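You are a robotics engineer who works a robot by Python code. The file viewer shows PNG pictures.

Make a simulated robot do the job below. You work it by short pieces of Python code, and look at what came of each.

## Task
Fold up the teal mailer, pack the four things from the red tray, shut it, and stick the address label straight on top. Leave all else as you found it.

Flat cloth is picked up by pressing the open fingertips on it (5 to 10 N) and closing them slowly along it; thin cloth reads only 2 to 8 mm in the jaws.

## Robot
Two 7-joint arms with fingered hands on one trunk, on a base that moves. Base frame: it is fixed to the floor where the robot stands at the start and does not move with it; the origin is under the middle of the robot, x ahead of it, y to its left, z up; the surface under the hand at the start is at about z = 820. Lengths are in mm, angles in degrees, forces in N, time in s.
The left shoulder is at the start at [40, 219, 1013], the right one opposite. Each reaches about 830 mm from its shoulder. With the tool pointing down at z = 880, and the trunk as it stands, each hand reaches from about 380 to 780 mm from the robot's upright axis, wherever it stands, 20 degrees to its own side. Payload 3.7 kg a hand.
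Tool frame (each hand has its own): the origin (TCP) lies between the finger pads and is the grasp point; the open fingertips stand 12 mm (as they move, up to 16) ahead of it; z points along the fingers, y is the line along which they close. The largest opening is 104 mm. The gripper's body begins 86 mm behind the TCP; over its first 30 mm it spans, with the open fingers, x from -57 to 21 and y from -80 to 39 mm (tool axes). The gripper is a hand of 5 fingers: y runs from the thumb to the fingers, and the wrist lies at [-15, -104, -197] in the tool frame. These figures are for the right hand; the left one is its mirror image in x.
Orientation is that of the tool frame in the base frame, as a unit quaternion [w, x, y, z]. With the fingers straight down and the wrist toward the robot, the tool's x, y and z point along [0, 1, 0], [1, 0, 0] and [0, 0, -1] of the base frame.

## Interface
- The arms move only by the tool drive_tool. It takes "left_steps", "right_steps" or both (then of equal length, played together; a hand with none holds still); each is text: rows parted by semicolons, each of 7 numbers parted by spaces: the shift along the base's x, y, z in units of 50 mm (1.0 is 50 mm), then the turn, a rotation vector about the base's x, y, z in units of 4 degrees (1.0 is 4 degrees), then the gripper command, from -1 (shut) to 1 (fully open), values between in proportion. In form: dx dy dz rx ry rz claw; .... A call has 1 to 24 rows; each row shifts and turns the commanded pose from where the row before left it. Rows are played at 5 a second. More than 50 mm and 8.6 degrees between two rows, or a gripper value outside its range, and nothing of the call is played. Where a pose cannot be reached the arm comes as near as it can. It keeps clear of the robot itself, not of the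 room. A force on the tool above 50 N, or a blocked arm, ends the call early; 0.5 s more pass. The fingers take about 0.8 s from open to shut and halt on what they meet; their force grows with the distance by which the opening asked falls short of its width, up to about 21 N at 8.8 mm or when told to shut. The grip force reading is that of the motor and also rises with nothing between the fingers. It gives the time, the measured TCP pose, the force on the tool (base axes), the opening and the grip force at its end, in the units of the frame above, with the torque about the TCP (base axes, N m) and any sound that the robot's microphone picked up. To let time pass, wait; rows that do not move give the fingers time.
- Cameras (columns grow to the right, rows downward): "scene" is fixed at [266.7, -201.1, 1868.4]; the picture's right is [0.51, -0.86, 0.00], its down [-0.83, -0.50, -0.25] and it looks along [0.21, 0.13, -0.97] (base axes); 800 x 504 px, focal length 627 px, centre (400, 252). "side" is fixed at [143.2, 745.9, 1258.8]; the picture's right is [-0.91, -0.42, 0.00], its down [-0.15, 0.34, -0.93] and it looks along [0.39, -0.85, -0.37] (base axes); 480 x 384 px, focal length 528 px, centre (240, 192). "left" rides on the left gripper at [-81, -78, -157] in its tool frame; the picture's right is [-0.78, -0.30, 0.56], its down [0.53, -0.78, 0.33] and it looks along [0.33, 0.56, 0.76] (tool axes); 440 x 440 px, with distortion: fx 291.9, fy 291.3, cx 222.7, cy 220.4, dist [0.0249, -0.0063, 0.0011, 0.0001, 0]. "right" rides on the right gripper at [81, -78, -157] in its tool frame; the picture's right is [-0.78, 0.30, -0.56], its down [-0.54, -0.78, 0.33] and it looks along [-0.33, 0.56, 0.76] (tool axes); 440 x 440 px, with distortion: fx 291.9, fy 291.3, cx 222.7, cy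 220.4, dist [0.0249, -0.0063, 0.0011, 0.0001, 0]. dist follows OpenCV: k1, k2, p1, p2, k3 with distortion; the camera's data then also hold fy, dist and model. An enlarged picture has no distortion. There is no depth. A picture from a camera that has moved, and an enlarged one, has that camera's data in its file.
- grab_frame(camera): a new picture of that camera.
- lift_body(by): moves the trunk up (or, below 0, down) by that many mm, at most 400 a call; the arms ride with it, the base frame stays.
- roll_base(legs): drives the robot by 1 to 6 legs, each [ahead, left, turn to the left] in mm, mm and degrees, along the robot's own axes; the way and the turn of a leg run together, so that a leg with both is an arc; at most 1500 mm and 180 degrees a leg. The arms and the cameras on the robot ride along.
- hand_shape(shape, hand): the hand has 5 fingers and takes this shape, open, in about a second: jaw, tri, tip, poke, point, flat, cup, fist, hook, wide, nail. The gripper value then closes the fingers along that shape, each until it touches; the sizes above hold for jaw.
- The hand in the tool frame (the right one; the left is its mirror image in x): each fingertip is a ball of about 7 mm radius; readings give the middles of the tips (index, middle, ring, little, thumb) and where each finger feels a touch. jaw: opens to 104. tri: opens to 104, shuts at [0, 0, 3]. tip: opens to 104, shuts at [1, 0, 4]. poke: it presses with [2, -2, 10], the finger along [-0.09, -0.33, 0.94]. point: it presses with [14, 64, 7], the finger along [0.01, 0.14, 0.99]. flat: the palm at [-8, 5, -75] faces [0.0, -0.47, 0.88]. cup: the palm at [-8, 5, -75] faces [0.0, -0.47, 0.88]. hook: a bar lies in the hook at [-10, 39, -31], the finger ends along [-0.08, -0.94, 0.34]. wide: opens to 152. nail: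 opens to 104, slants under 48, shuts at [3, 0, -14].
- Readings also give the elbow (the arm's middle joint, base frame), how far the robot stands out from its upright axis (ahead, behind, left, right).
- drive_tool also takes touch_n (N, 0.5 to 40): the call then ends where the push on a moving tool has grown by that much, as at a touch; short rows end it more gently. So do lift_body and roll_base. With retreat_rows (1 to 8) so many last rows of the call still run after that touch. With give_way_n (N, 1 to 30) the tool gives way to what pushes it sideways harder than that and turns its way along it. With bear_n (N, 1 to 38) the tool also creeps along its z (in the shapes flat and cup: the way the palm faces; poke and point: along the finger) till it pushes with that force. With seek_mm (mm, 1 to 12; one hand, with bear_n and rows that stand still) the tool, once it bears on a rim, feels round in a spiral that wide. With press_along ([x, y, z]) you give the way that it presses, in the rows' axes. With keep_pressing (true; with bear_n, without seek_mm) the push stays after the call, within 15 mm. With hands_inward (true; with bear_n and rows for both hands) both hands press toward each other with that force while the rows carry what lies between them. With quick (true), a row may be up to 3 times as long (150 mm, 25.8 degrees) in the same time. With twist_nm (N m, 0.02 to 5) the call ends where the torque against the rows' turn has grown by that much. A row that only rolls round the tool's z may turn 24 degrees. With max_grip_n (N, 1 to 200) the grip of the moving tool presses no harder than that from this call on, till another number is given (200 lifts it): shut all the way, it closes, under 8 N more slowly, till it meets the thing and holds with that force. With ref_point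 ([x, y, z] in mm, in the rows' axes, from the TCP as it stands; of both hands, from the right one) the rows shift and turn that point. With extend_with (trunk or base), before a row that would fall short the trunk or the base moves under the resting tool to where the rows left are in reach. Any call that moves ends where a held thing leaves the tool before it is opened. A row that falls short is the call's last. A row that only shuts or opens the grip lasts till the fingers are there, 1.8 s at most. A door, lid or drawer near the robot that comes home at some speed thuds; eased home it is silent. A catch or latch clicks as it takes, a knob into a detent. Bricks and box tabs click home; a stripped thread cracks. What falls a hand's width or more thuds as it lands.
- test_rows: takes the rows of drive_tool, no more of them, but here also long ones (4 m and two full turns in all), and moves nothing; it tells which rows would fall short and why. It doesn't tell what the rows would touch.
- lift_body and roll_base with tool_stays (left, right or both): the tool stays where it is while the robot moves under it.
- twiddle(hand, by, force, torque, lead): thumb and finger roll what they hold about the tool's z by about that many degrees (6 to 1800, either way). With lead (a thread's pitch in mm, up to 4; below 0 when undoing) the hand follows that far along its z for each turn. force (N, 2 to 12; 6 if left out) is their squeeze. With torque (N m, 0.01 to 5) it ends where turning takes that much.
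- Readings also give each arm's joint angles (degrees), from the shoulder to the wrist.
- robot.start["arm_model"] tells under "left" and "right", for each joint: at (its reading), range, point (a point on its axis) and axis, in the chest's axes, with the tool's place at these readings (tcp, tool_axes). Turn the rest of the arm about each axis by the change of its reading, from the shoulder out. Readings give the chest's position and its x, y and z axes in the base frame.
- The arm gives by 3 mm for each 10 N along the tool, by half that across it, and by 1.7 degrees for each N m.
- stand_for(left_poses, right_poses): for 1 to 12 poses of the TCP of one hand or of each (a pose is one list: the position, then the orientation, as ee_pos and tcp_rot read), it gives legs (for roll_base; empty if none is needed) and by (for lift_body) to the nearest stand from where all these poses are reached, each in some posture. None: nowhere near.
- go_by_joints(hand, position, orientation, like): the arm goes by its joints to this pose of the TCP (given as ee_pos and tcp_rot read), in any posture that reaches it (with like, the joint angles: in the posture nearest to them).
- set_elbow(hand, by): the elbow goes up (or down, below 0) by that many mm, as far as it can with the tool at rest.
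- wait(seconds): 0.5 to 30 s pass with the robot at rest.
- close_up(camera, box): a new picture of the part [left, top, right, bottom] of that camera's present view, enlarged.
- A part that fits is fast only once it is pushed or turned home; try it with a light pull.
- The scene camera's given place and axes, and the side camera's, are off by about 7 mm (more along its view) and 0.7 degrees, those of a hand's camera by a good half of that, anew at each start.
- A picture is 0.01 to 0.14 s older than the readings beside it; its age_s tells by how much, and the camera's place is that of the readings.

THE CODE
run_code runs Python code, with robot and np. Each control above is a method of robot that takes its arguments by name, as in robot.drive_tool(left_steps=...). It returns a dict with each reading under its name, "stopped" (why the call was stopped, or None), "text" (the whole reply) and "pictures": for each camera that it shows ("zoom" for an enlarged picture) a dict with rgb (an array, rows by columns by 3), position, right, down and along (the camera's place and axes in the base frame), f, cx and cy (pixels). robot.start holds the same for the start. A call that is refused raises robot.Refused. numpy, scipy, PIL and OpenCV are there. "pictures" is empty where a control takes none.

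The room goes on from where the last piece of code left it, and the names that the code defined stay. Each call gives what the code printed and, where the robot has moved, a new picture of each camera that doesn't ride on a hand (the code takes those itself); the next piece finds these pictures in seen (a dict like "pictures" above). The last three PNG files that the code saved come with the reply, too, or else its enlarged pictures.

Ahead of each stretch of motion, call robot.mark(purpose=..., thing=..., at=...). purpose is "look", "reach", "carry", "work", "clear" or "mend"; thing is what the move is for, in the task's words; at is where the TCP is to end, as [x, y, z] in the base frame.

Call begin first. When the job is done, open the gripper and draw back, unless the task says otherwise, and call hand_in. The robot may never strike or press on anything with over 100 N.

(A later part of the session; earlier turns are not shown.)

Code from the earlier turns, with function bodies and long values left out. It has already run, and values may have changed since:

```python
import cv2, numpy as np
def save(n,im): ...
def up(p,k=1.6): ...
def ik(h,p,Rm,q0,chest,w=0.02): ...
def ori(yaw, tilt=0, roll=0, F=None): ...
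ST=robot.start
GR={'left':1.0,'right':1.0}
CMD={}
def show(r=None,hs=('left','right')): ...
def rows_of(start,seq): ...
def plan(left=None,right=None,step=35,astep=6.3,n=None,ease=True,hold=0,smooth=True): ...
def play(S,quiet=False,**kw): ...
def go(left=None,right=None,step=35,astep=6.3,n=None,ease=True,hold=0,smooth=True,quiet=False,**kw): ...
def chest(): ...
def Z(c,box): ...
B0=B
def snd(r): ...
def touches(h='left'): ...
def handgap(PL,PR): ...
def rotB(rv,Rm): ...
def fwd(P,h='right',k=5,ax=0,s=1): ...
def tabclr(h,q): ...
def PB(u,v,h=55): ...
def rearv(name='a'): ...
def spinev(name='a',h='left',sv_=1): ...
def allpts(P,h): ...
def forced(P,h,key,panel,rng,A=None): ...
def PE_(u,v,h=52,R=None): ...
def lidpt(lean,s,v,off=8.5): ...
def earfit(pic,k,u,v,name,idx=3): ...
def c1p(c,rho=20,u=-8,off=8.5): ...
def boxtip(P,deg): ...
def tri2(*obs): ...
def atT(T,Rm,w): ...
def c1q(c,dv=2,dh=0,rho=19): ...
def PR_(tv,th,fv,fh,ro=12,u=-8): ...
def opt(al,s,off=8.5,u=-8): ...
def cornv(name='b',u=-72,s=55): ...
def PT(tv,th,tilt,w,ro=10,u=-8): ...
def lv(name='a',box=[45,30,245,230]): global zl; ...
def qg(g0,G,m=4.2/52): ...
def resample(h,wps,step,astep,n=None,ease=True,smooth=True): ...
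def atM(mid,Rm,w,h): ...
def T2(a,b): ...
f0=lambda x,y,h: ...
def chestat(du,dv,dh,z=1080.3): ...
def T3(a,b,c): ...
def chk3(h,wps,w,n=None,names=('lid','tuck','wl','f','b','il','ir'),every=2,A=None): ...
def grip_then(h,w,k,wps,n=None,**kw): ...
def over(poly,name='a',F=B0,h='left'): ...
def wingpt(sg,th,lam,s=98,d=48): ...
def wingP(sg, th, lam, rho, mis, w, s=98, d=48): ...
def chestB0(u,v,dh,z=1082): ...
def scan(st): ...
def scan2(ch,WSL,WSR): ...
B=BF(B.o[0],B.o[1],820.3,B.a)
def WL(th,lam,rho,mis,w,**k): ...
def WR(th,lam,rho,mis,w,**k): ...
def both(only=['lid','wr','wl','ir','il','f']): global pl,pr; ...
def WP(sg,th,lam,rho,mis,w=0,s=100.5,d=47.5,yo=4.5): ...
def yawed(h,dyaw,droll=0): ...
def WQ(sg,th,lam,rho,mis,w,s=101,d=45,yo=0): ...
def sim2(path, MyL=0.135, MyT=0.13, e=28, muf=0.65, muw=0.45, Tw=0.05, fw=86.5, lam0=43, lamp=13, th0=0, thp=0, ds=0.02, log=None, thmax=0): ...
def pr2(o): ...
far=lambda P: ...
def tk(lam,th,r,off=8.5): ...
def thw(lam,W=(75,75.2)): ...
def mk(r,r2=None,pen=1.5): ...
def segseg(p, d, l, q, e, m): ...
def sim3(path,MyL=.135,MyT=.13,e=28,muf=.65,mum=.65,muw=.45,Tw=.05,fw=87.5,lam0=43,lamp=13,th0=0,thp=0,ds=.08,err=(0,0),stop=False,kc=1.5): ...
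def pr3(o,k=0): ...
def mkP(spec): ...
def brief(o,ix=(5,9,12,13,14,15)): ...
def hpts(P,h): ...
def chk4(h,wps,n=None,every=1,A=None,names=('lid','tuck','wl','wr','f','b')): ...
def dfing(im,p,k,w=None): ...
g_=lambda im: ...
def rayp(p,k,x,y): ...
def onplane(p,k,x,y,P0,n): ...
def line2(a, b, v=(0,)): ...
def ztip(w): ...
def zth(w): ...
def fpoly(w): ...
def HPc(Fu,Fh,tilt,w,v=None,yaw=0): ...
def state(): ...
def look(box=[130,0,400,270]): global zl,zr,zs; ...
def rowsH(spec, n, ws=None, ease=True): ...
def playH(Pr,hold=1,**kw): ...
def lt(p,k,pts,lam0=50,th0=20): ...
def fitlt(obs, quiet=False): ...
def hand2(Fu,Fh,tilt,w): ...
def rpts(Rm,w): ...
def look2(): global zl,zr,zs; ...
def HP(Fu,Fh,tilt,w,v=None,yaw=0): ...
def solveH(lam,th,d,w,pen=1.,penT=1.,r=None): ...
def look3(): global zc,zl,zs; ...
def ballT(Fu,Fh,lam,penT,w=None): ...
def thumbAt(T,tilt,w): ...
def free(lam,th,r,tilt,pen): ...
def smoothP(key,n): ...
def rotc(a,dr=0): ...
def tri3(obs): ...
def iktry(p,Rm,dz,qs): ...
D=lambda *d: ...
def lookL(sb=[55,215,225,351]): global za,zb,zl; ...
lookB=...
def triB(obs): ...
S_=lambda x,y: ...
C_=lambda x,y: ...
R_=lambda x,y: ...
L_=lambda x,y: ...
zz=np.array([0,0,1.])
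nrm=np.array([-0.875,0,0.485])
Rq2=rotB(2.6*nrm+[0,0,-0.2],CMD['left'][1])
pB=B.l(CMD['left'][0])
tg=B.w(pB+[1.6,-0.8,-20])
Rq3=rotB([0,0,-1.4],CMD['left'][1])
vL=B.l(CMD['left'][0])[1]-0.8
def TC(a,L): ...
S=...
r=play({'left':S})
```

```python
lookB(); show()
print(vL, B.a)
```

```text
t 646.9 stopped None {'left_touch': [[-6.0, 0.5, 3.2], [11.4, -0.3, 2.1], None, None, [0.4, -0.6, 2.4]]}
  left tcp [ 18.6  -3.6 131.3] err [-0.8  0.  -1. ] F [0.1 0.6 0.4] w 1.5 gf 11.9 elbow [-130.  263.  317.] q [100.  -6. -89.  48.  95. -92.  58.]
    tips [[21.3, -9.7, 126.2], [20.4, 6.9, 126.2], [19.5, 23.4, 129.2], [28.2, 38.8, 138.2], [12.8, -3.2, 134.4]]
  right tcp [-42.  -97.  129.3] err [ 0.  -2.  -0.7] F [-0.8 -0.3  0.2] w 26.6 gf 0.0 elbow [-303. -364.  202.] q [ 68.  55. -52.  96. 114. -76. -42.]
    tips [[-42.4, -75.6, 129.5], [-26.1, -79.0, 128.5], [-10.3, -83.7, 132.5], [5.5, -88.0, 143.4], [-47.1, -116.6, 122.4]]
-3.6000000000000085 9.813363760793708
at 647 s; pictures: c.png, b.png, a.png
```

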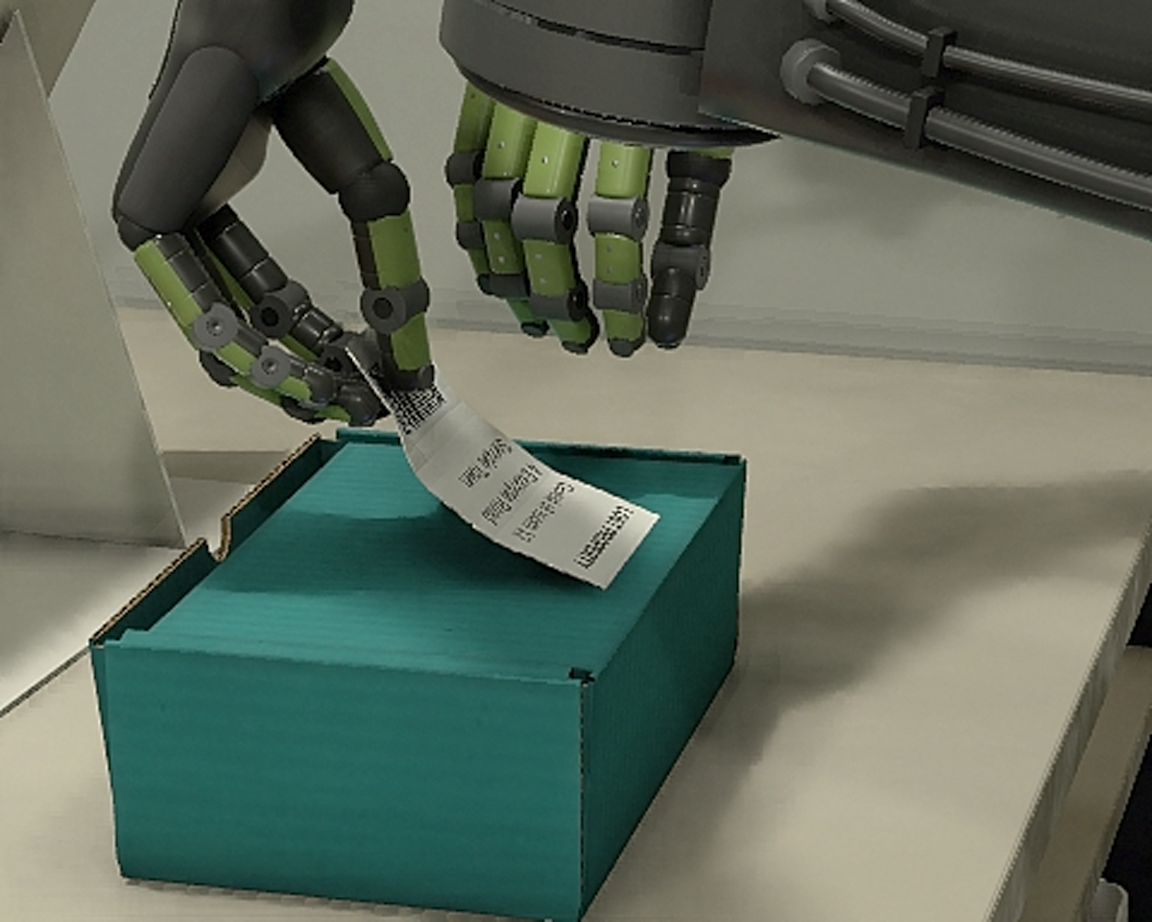

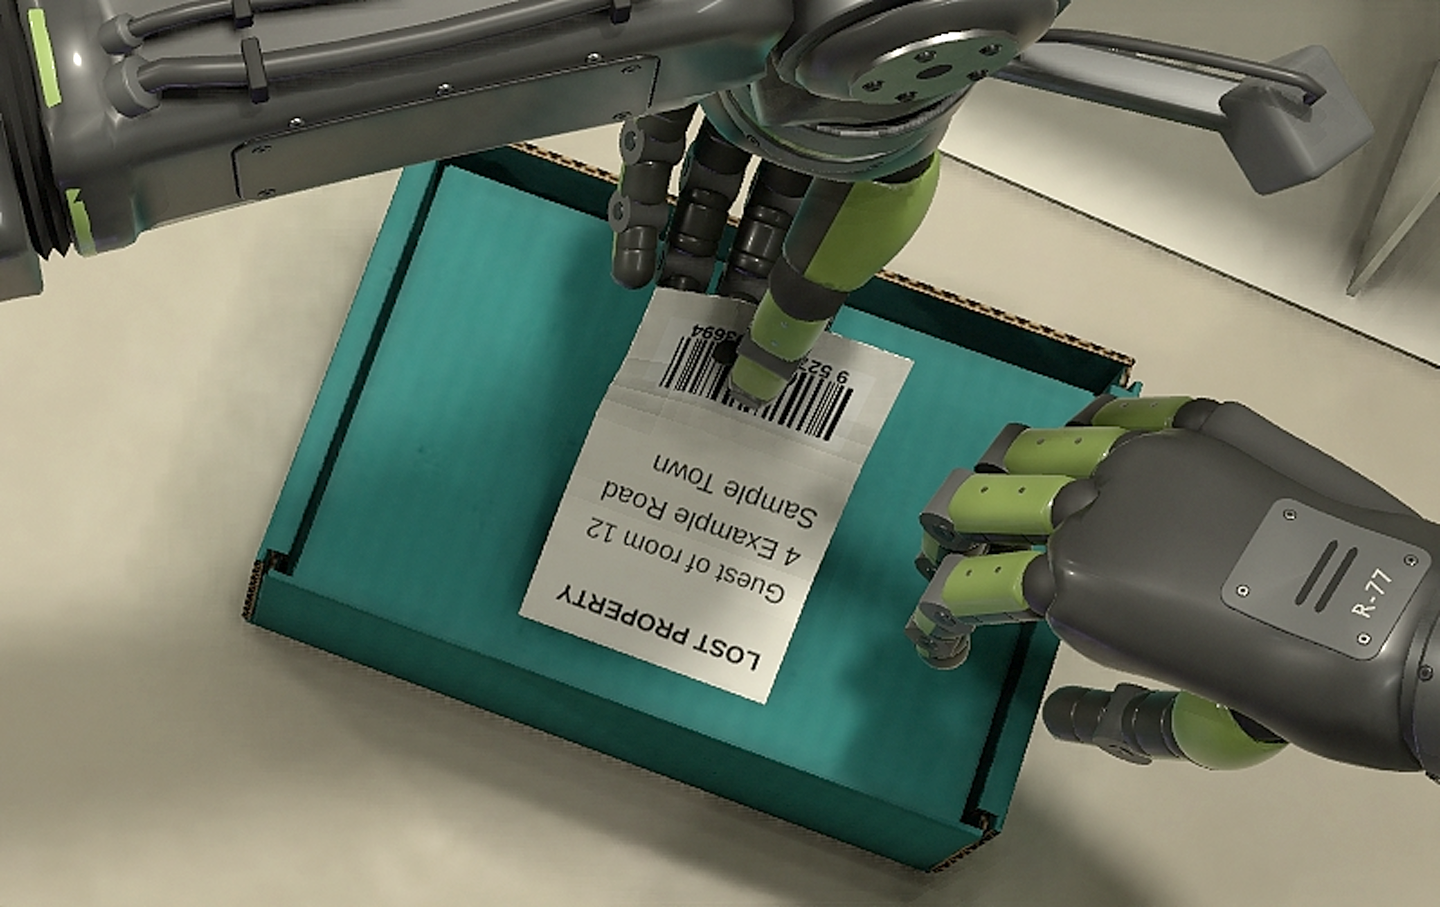

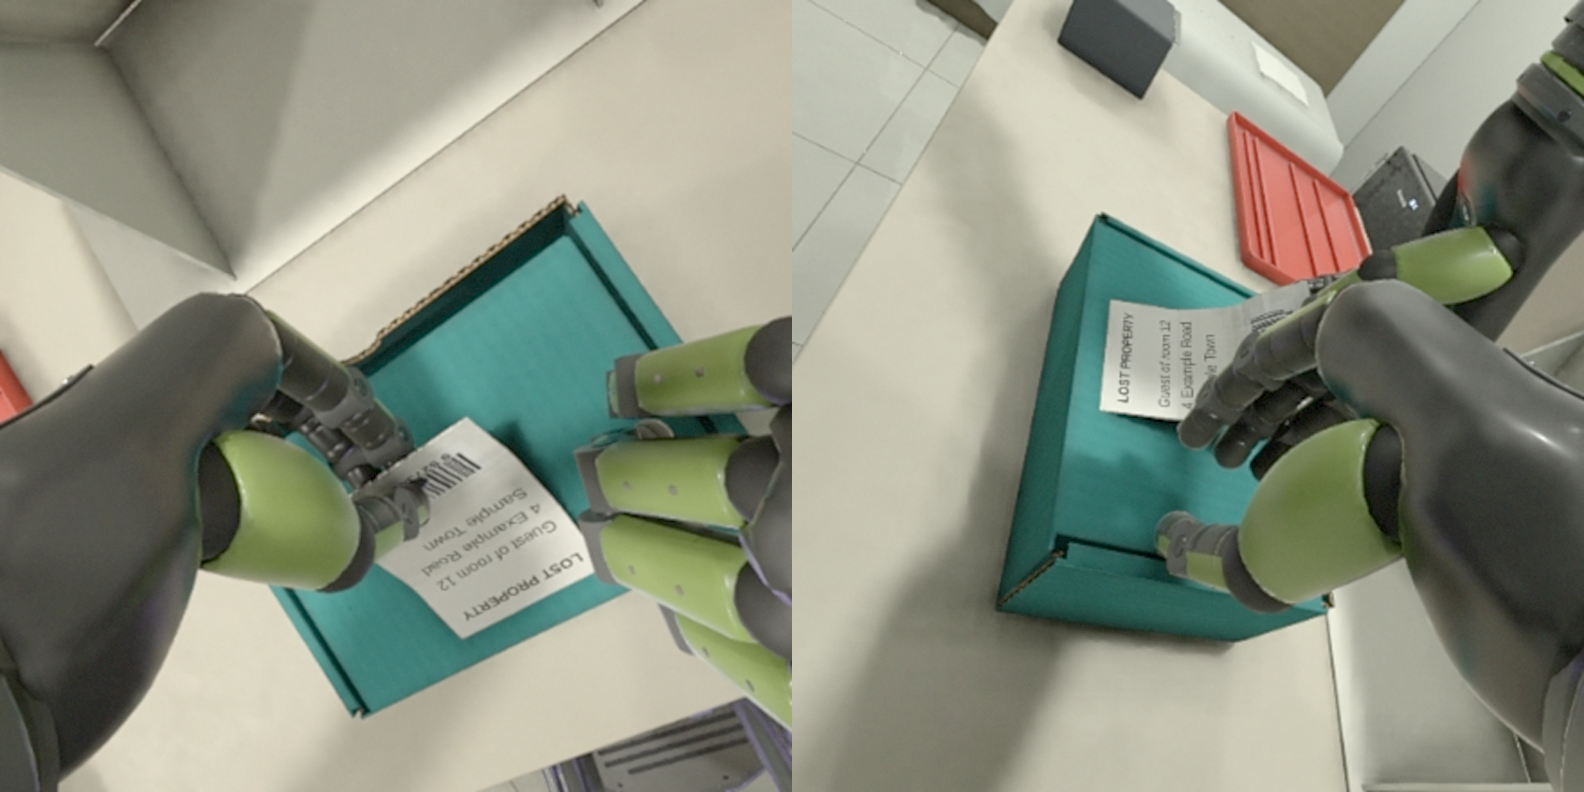

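```python
for nm,pts in dict(near=[(520,614),(766,703)],hinge=[(292,573),(978,830)]).items():
    P=[B.l(onplane(*C_(*p),B.w([0,0,78]),zz)) for p in pts];print(nm,np.round(P,1).tolist(),np.degrees(np.arctan2(P[0][0]-P[1][0],P[0][1]-P[1][1])).round(2))
PL=(TC(8,92.8),Rq3,0.)
print(B.l(PL[0]))
for o in [(76,12,3),(85,5,3),(90,0,3),(90,10,3),(90,20,3),(70,10,3),(60,10,3)]:
    Rr=ori(*o)
    w=26.6
    tl=np.array(ST['right_fingertips'])
    T=(tl@Rr.T)@B.R
    # put index tip at (-52,0,84.5)
    p=np.array([-52,3,84.5])-T[0]
    print(o,p.round(1),(T+p).round(0).tolist(),handgap(PL,(B.w(p),Rr,w)))
```

```text
near [[-61.8, 37.0, 78.0], [-61.8, -39.1, 78.0]] 0.02
hinge [[-73.8, 104.1, 78.0], [-76.2, -108.4, 78.0]] 0.64
[31.6 -3.6 93.4]
(76, 12, 3) [-51.6 -18.4  84.1] [[-52.0, 3.0, 84.0], [-36.0, -0.0, 84.0], [-20.0, -5.0, 88.0], [-4.0, -9.0, 99.0], [-57.0, -38.0, 77.0]] (17, 'thumb', 'fing')
(85, 5, 3) [-48.1 -17.9  86.6] [[-52.0, 3.0, 84.0], [-35.0, 2.0, 83.0], [-19.0, 1.0, 88.0], [-3.0, 0.0, 98.0], [-50.0, -39.0, 82.0]] (13, 'thumb', 'fing')
(90, 0, 3) [-46.2 -17.2  88.4] [[-52.0, 3.0, 84.0], [-35.0, 4.0, 83.0], [-19.0, 4.0, 87.0], [-3.0, 6.0, 98.0], [-46.0, -38.0, 86.0]] (13, 'cam', 'wrist')
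(90, 10, 3) [-46.4 -17.6  84.8] [[-52.0, 3.0, 84.0], [-35.0, 4.0, 84.0], [-19.0, 3.0, 88.0], [-3.0, 3.0, 99.0], [-47.0, -38.0, 78.0]] (13, 'thumb', 'fing')
(90, 20, 3) [-46.6 -17.4  81.2] [[-52.0, 3.0, 84.0], [-35.0, 4.0, 84.0], [-19.0, 2.0, 88.0], [-3.0, 0.0, 98.0], [-47.0, -36.0, 71.0]] (13, 'thumb', 'fing')
(70, 10, 3) [-53.8 -18.3  84.8] [[-52.0, 3.0, 84.0], [-36.0, -2.0, 84.0], [-21.0, -8.0, 88.0], [-6.0, -14.0, 99.0], [-61.0, -37.0, 78.0]] (20, 'thumb', 'fing')
(60, 10, 3) [-57.4 -17.7  84.8] [[-52.0, 3.0, 84.0], [-37.0, -5.0, 84.0], [-23.0, -13.0, 88.0], [-9.0, -22.0, 99.0], [-68.0, -35.0, 78.0]] (24, 'thumb', 'fing')
at 647 s; pictures: none, as the robot has not moved
```

```python
Rp=ori(76,0,3)
tl=np.array(ST['right_fingertips']);T=(tl@Rp.T)@B.R
pP=np.array([-52,3,84.5])-T[0];print(pP,(T+pP).round(1).tolist())
wl=[(TC(a,L),Rq3,-1.) for a,L in((30,95.2),(25,94.8),(20,94.3),(16,93.8),(12,93.3),(9.5,93.0),(8,92.8))]
wl=[wl[0],(TC(26.5,94.9),Rq3,-1.),(TC(22.5,94.5),Rq3,-1.),(TC(18.5,94.1),Rq3,-1.),(TC(14.5,93.6),Rq3,-1.),(TC(11.5,93.2),Rq3,-1.),(TC(9.2,93.0),Rq3,-1.),(TC(8,92.8),Rq3,-1.)]
Sr=plan(right=[(B.w([-47,-50,122]),ori(76,5,3),26.6),(B.w(pP+[0,0,12]),Rp,26.6)],n=len(wl))['right']
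q=np.array(ST['right_joint angles'])
for l,r in zip(wl,Sr):
    q,e_,pts=ik('right',r[0],r[1],q,chest())
    print(B.l(l[0]).round(1),B.l(r[0]).round(1),round(r[2],3),handgap((l[0],l[1],0),(r[0],r[1],26.6)),q.round(),B0.l(pts[3]).round(),round(e_,1))
print(GR)
print(robot.test_rows(left_steps=';'.join(rows_of(CMD['left'],wl)),right_steps=';'.join(rows_of(CMD['right'],Sr)))['text'])
```

```text
[-51.2 -18.   88.4] [[-52.0, 3.0, 84.5], [-35.8, -0.3, 83.4], [-19.6, -4.0, 87.5], [-3.4, -6.0, 98.2], [-56.3, -38.6, 85.7]]
[ 22.1  -3.6 128.1] [-42.9 -86.1 129.6] -0.5 (48, 'thumb', 'fing') [ 69.  54. -53.  97. 113. -76. -39.] [-282. -445.  204.] 0.0
[ 24.6  -3.6 122.8] [-44.  -76.2 128.4] -0.5 (39, 'thumb', 'fing') [ 70.  52. -54.  98. 111. -76. -37.] [-276. -440.  205.] 0.0
[ 27.   -3.6 116.7] [-45.2 -65.  126.1] -0.5 (31, 'thumb', 'fing') [ 71.  51. -55.  99. 109. -76. -34.] [-268. -435.  207.] 0.0
[ 28.9  -3.6 110.4] [-46.6 -53.2 123. ] -0.5 (24, 'thumb', 'fing') [ 72.  49. -57. 100. 107. -76. -32.] [-260. -428.  208.] 0.0
[ 30.3  -3.6 103.9] [-48.  -42.  118.7] -0.5 (20, 'thumb', 'fing') [ 73.  47. -58. 100. 105. -77. -29.] [-253. -421.  209.] 0.0
[31.  -3.6 99.1] [-49.3 -32.4 112.7] -0.5 (19, 'thumb', 'fing') [ 74.  46. -60. 101. 103. -77. -27.] [-246. -415.  208.] 0.0
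[31.5 -3.6 95.4] [-50.3 -24.5 106.5] -0.5 (20, 'thumb', 'fing') [ 74.  44. -61. 101. 101. -77. -26.] [-242. -410.  207.] 0.0
[31.6 -3.6 93.4] [-51.2 -18.  100.4] -0.5 (19, 'thumb', 'fing') [ 74.  43. -62. 102. 100. -77. -25.] [-237. -406.  206.] 0.0
{'left': -1.0, 'right': -0.5}
every row is in reach
left fingertips at the last pose, as now bent (base frame): [[649.0, -238.0, 908.0], [646.0, -221.0, 909.0], [642.0, -206.0, 911.0], [648.0, -188.0, 920.0], [640.0, -233.0, 915.0]]
right fingertips at the last pose, as now bent (base frame): [[563.0, -242.0, 917.0], [580.0, -242.0, 916.0], [596.0, -243.0, 919.0], [613.0, -242.0, 930.0], [566.0, -283.0, 917.0]]
at 647 s; pictures: scene, side
```

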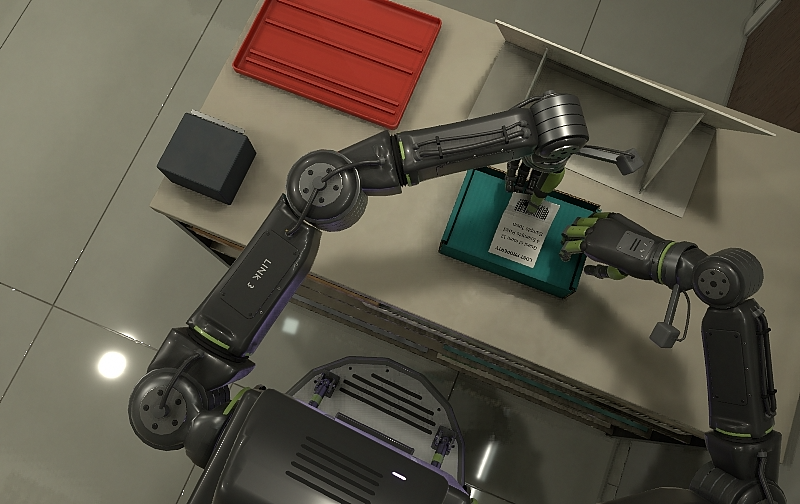

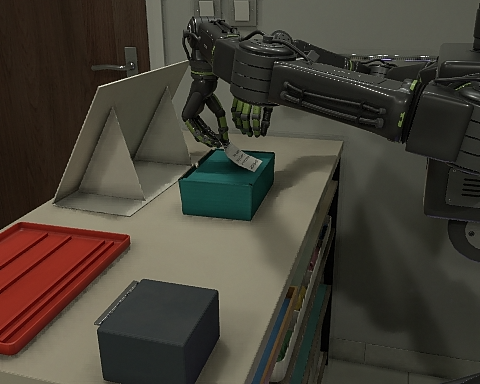

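```python
robot.mark(purpose='carry',thing='address label',at=wl[-1][0].tolist())
r=play({'left':wl,'right':Sr});snd(r);lookB()
```

```text
t 649.6 stopped None {'left_touch': [[-5.8, 0.5, 3.3], [11.3, -1.0, 2.2], None, None, [0.4, -1.2, 1.6]]}
  left tcp [31.5 -3.8 93.6] err [-0.1 -0.2  0.2] F [2.5 2.4 2. ] w 1.9 gf 12.1 elbow [-130.  256.  298.] q [ 96.  -7. -90.  45.  92. -89.  56.]
    tips [[33.3, -10.2, 88.8], [33.3, 6.7, 88.5], [32.3, 23.2, 91.5], [41.0, 38.6, 100.4], [25.6, -3.4, 96.7]]
  right tcp [-50.8 -17.6  99.2] err [ 0.5  0.4 -1.2] F [ 0.8 -0.2 -0.3] w 26.6 gf 0.0 elbow [-254. -322.  207.] q [ 74.  44. -62. 102. 100. -76. -25.]
    tips [[-51.5, 3.3, 95.2], [-35.3, -0.0, 94.1], [-19.2, -3.7, 98.0], [-2.8, -5.7, 108.7], [-55.9, -38.2, 96.6]]
sound: []
at 650 s; pictures: scene, side, c.png, b.png, a.png
```

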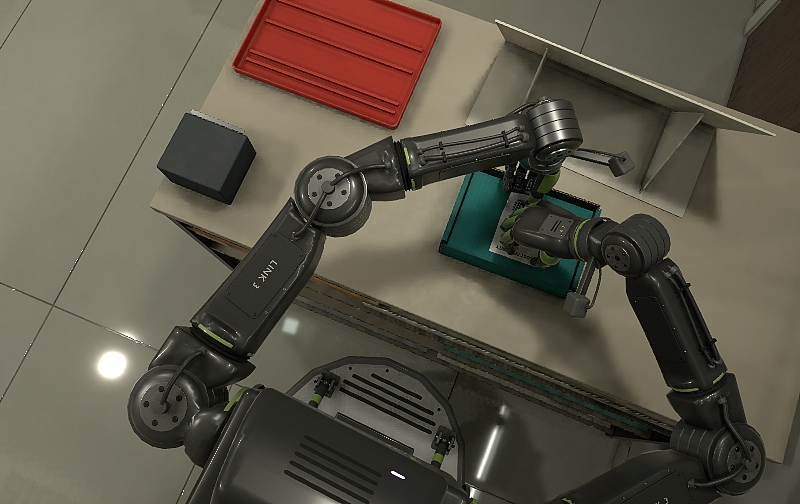

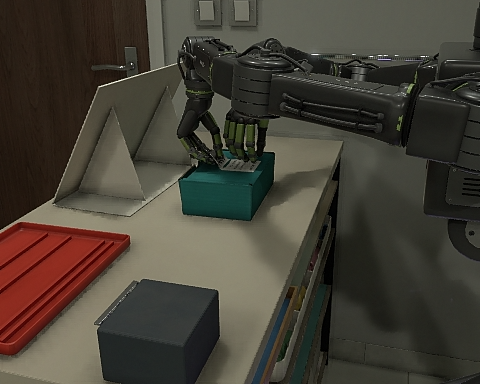

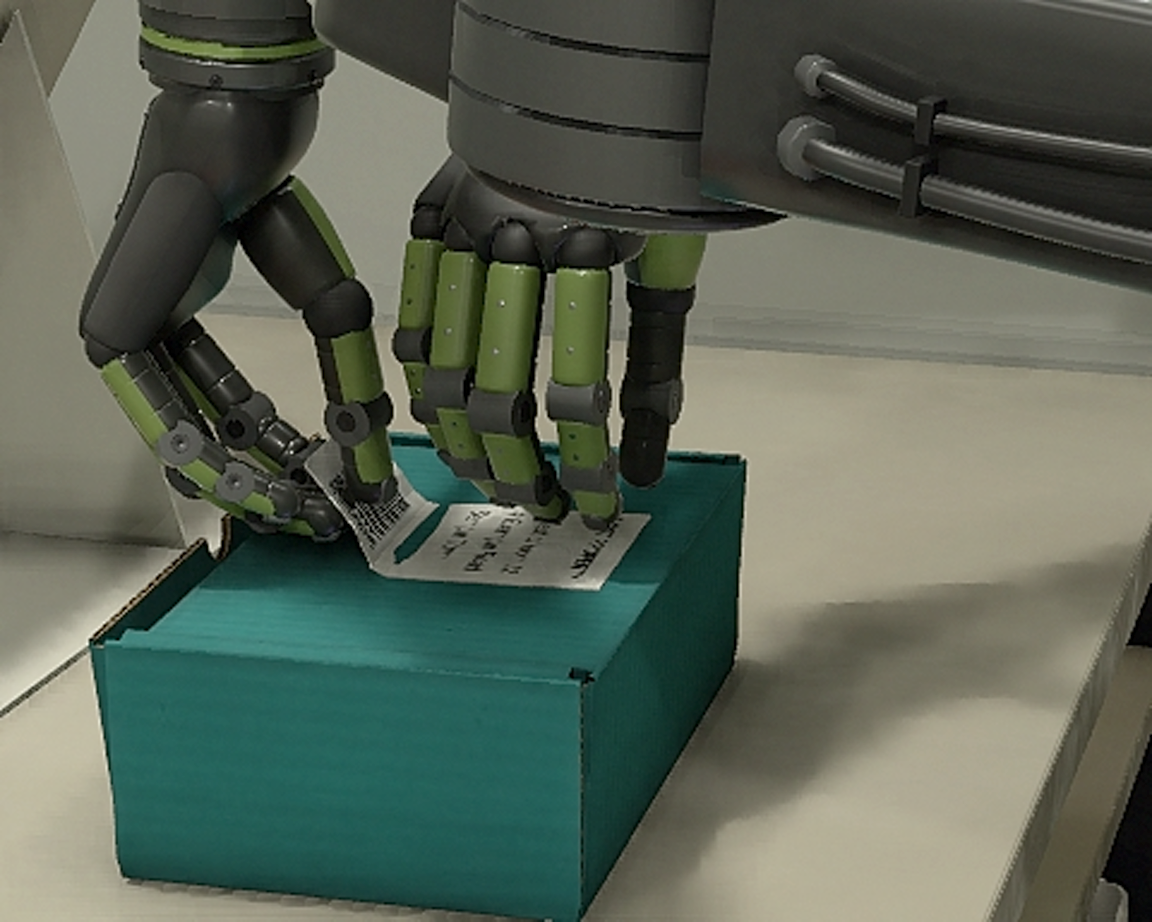

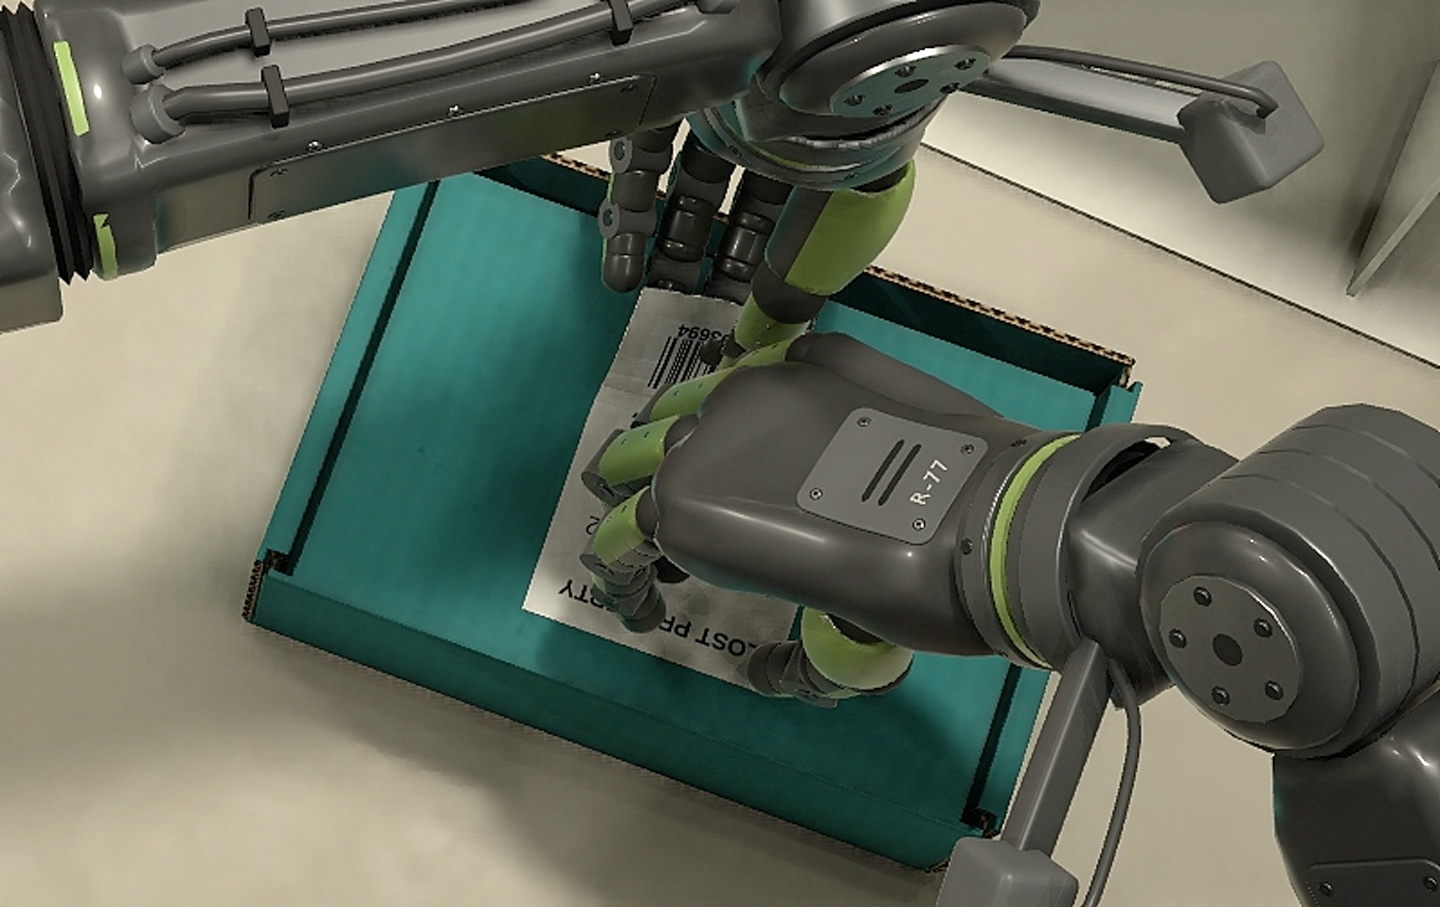

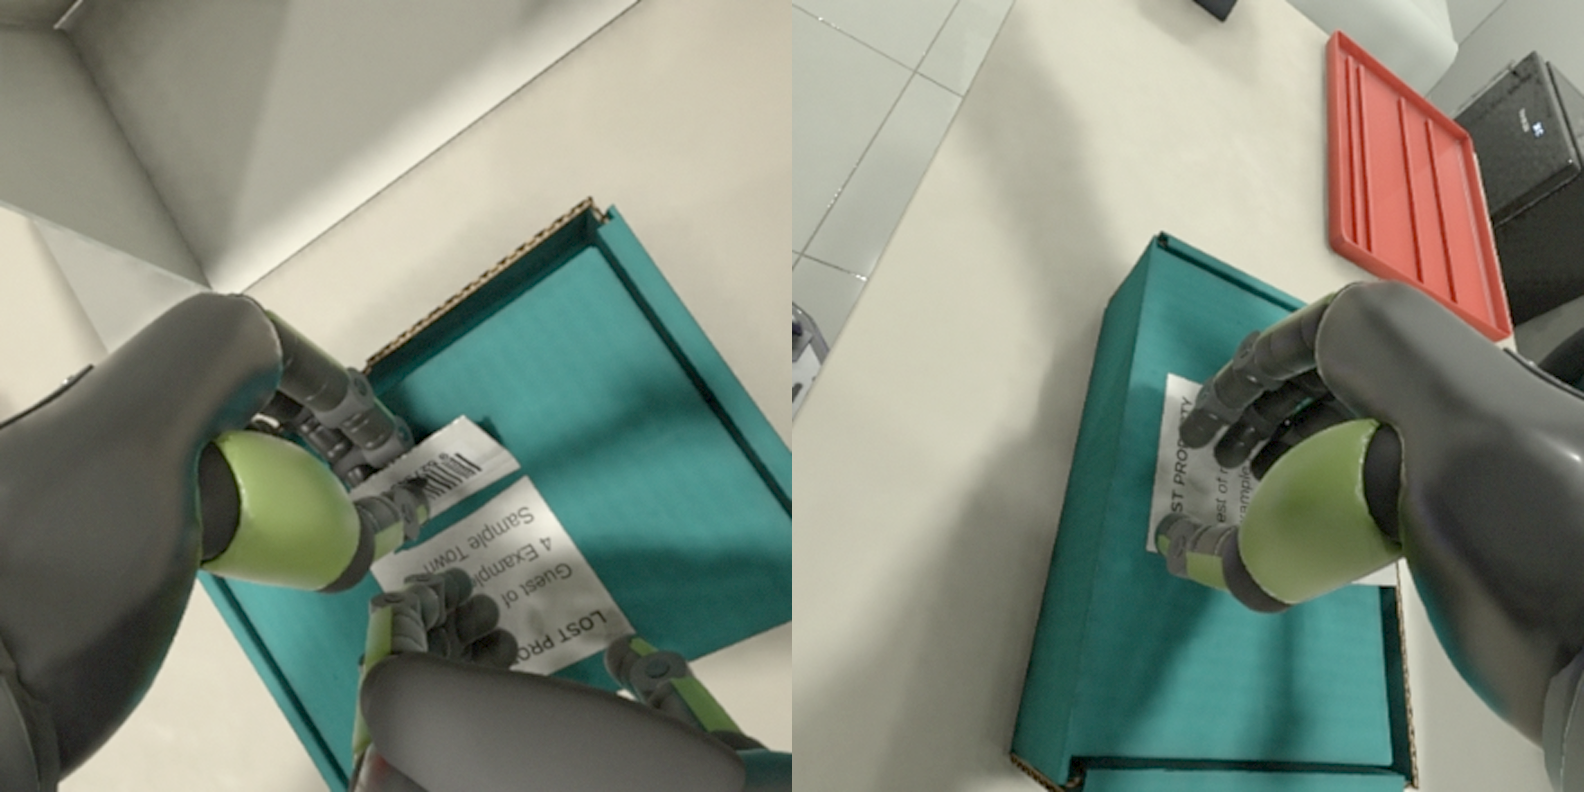

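```python
def ln(nm,f,pts,h=78):
    P=np.array([B.l(onplane(*f(*p),B.w([0,0,h]),zz)) for p in pts]);d=P[-1]-P[0]
    a=np.degrees(np.arctan2(d[1],d[0]));print(nm,P.round(1).tolist(),round((a+45)%90-45,2))
ln('L label right edge',L_,[(635,640),(527,476)])
ln('L lid right edge',L_,[(790,519),(597,248)])
ln('C label left edge',C_,[(524,609),(594,402)])
ln('C lid left edge',C_,[(292,573),(441,179)])
ln('R label near edge',R_,[(1147-792,551),(1168-792,374)])
ln('R hinge',R_,[(1058-792,760),(1153-792,245)])
ln('S label left edge',S_,[(600,589),(384,576)])
ln('S box left top edge',S_,[(583,682),(106,646)],82)
z=Z('side',[205,140,285,190]);save('d',np.clip(255*(up(z,2.4)/255.)**.8*1.2,0,255))
```

```text
L label right edge [[-61.5, -39.8, 78.0], [9.9, -40.9, 78.0]] -0.89
L lid right edge [[-46.0, -105.6, 78.0], [64.5, -105.0, 78.0]] 0.34
C label left edge [[-60.0, 36.4, 78.0], [8.0, 37.1, 78.0]] 0.61
C lid left edge [[-73.8, 104.1, 78.0], [59.0, 103.0, 78.0]] -0.48
R label near edge [[-59.6, -42.2, 78.0], [-60.4, 33.4, 78.0]] 0.6
R hinge [[-79.8, -106.9, 78.0], [-77.0, 99.0, 78.0]] -0.78
S label left edge [[-61.8, 40.5, 78.0], [6.6, 43.9, 78.0]] 2.85
S box left top edge [[-78.3, 130.6, 82.0], [64.5, 133.8, 82.0]] 1.29
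at 650 s; pictures: d.png
```

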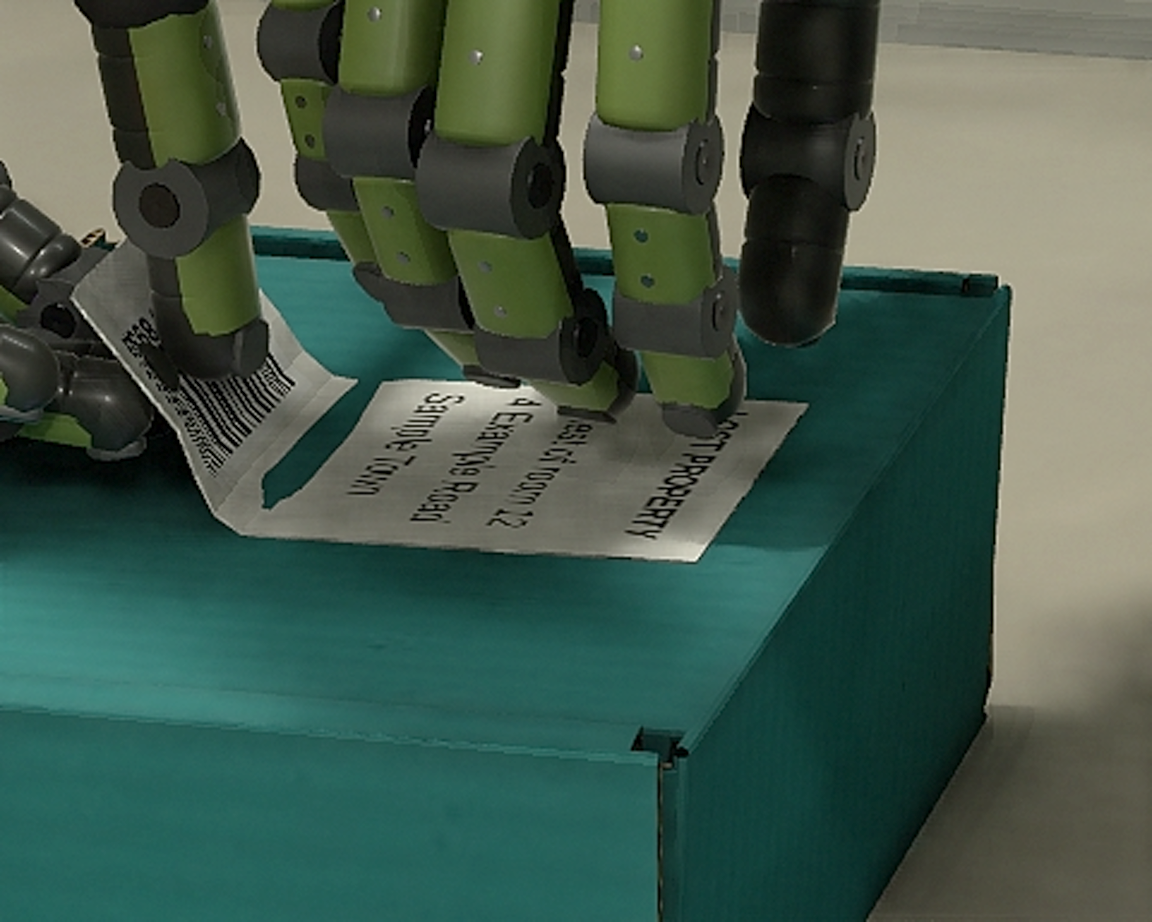

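```python
p0=B.l(CMD['right'][0])
robot.mark(purpose='work',thing='address label',at=B.w(p0+[1,0,-15]).tolist())
g=GR['right']
r=play({'right':[(B.w(p0+[min(1,i/3),0,-d]),Rp,g) for i,d in enumerate((4,7.5,10,12,14,15.5,17))]},touch_n=3);snd(r);touches('right');lookB()
```

```text
t 651.1 stopped stopped in row 5 (right hand): the force on the tool changed by as much as was asked; the commanded pose now lies on the row's line, as far along as the tool got {'left_touch': [[-6.1, -0.9, 2.7], [11.0, -1.4, 1.9], None, None, [0.1, -1.9, 2.1]], 'right_touch': [None, [-15.0, 17.9, 12.1], None, None, None]}
  right tcp [-50.4 -19.2  90.3] err [0. 0. 0.] F [ 0.1 -0.9  0.1] w 26.8 gf 0.0 elbow [-252. -321.  199.] q [ 73.  44. -62. 102.  99. -76. -26.]
    tips [[-51.1, 1.8, 86.3], [-34.6, -2.2, 85.6], [-18.7, -5.3, 89.2], [-2.4, -7.3, 99.9], [-55.5, -39.8, 87.7]]
sound: []
touch 1 [-32.2  -5.4  77.3]
at 651 s; pictures: scene, side, c.png, b.png, a.png
```

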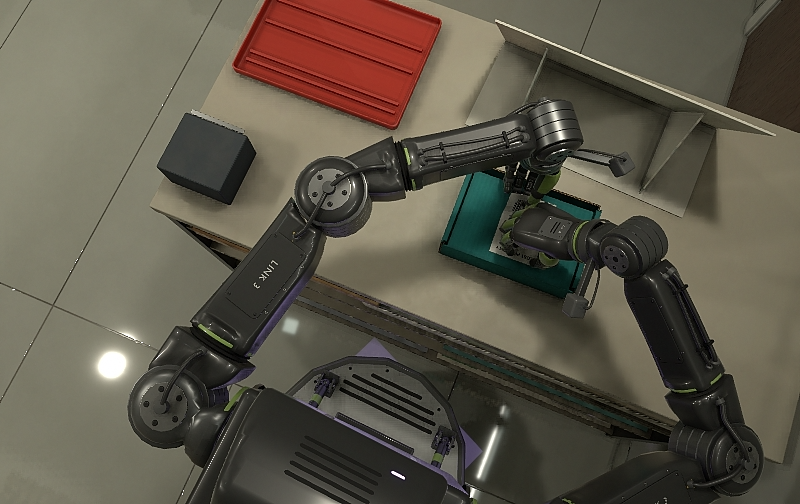

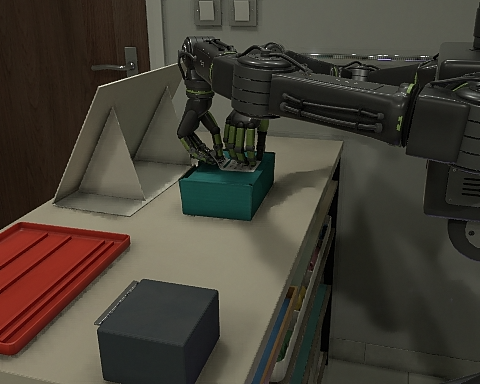

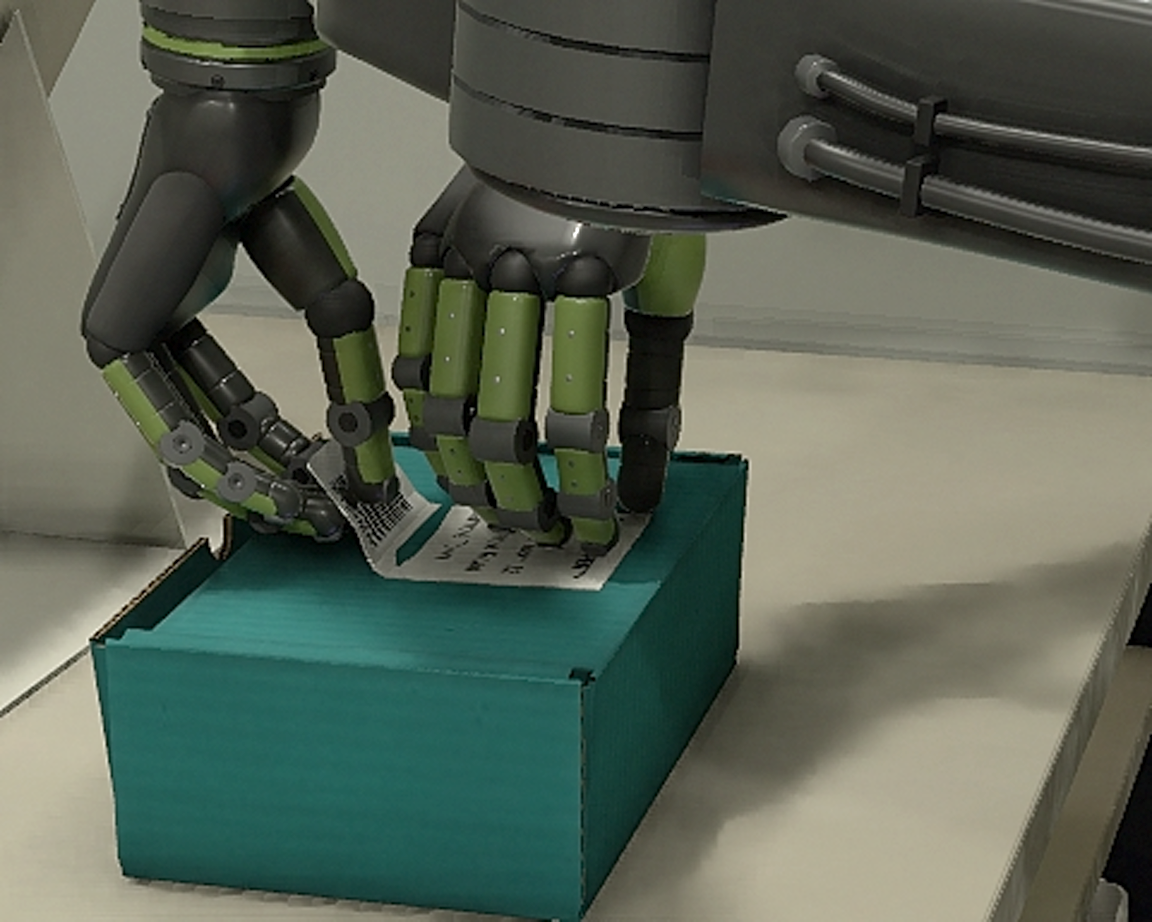

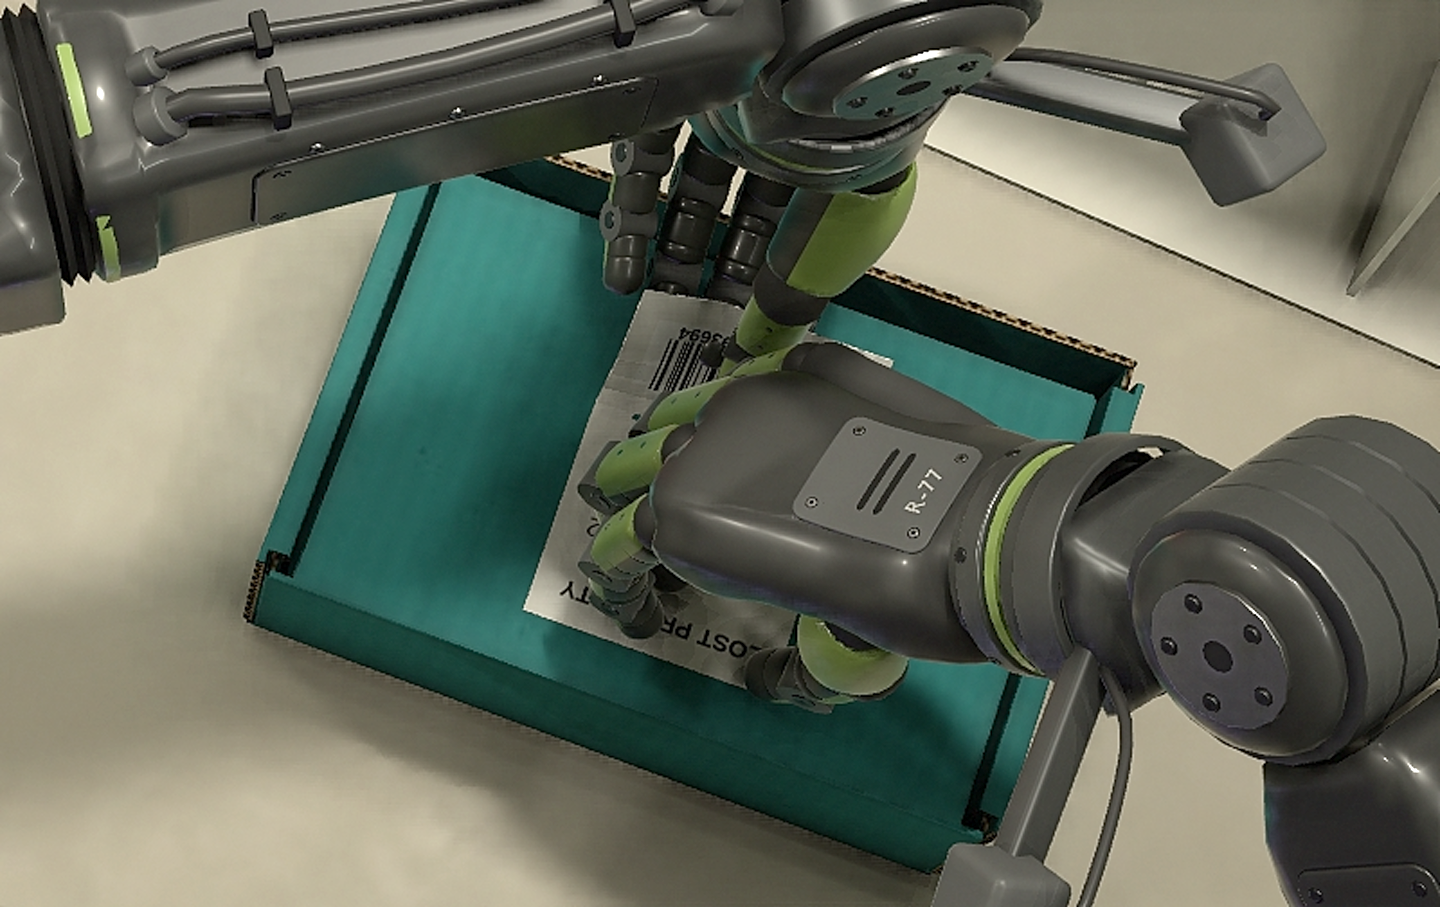

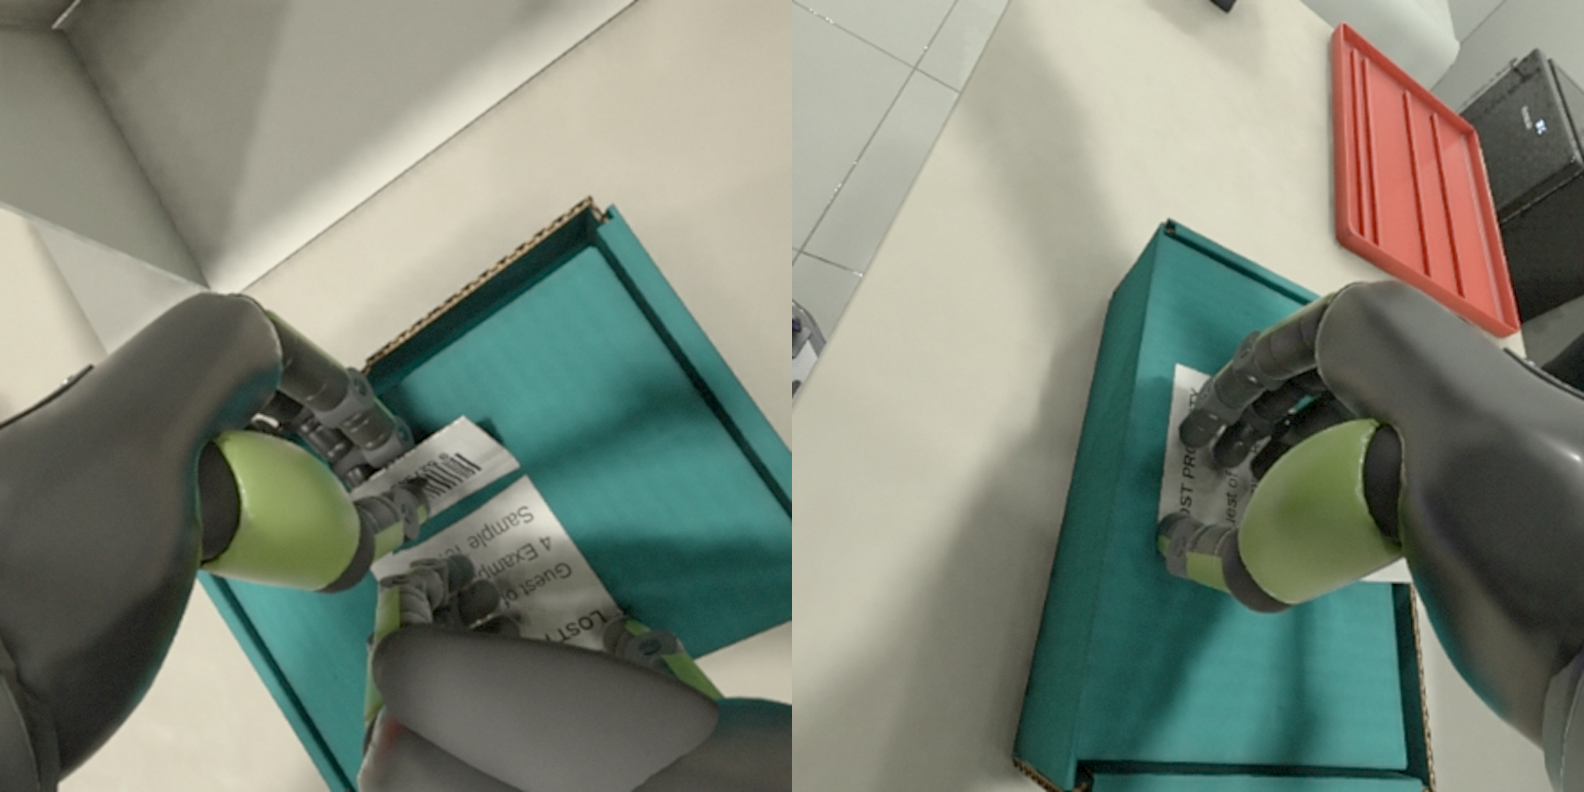

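```python
show(hs=('left',))
pl=B.l(CMD['left'][0]);pr=B.l(CMD['right'][0]);Rr=CMD['right'][1];g=GR['right']
gw=lambda w:w/76-1
Lr=[((0,0,0),None),((0,0,1),None),((1,0,3),7),((4,0,4.5),12),((11,0,5.5),17),((21,0,7),22),((32,0,10),27),((41,0,15),32),((46,2,23),37)]
wl=[(B.w(pl+d),Rq3,-1. if w is None else gw(w)) for d,w in Lr]
wr=[(B.w(pr+[0,0,-min(4.5,2.5*(i+1))]),Rr,g) for i in range(len(wl))]
for l,r_ in zip(wl,wr): print(B.l(l[0]).round(1),handgap((l[0],l[1],(l[2]+1)*76),(r_[0],r_[1],26.6)))
t=robot.test_rows(left_steps=';'.join(rows_of(CMD['left'],wl)),right_steps=';'.join(rows_of(CMD['right'],wr)))['text'];print(t)
if 'every row' in t:
    robot.mark(purpose='clear',thing='address label',at=wl[-1][0].tolist())
    r=play({'left':wl,'right':wr},max_grip_n=200);snd(r);touches('right');touches('left');lookB()
```

```text
t 651.1 stopped stopped in row 5 (right hand): the force on the tool changed by as much as was asked; the commanded pose now lies on the row's line, as far along as the tool got {'left_touch': [[-6.1, -0.9, 2.7], [11.0, -1.4, 1.9], None, None, [0.1, -1.9, 2.1]], 'right_touch': [None, [-15.0, 17.9, 12.1], None, None, None]}
  left tcp [31.6 -4.2 93.6] err [ 0.  -0.6  0.2] F [0.3 1.6 1.1] w 1.9 gf 12.1 elbow [-129.  255.  298.] q [ 96.  -7. -90.  45.  92. -89.  56.]
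    tips [[33.4, -10.6, 88.7], [33.4, 6.3, 88.5], [32.5, 22.7, 91.6], [41.2, 38.2, 100.5], [25.8, -3.8, 96.7]]
[31.6 -3.6 93.4] (14, 'thumb', 'fing')
[31.6 -3.6 94.4] (14, 'thumb', 'fing')
[32.6 -3.6 96.4] (11, 'thumb', 'fing')
[35.6 -3.6 97.9] (10, 'thumb', 'fing')
[42.6 -3.6 98.9] (14, 'thumb', 'fing')
[ 52.6  -3.6 100.4] (21, 'thumb', 'fing')
[ 63.6  -3.6 103.4] (29, 'thumb', 'fing')
[ 72.6  -3.6 108.4] (36, 'thumb', 'fing')
[ 77.6  -1.6 116.4] (36, 'thumb', 'fing')
left hand would fall short: row 8, 9 (row 8: joint 2 at its end (1 is at the shoulder); short by 6.0 mm and 0.0 degrees; no clear posture reaches the last pose from here; it does with the base 100.0 mm ahead and 0.0 to the left; it does with the tool turned by [-7.0, -12.0, 6.0] degrees about the base axes; with extend_with the robot looks for a place from which the rows are in reach)
left fingertips at the last pose, as now bent (base frame): [[694.0, -228.0, 933.0], [692.0, -212.0, 933.0], [687.0, -196.0, 935.0], [693.0, -178.0, 944.0], [685.0, -224.0, 939.0]]
right fingertips at the last pose, as now bent (base frame): [[564.0, -241.0, 902.0], [581.0, -243.0, 901.0], [597.0, -243.0, 904.0], [613.0, -242.0, 916.0], [567.0, -283.0, 903.0]]
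at 651 s; pictures: scene, side
```

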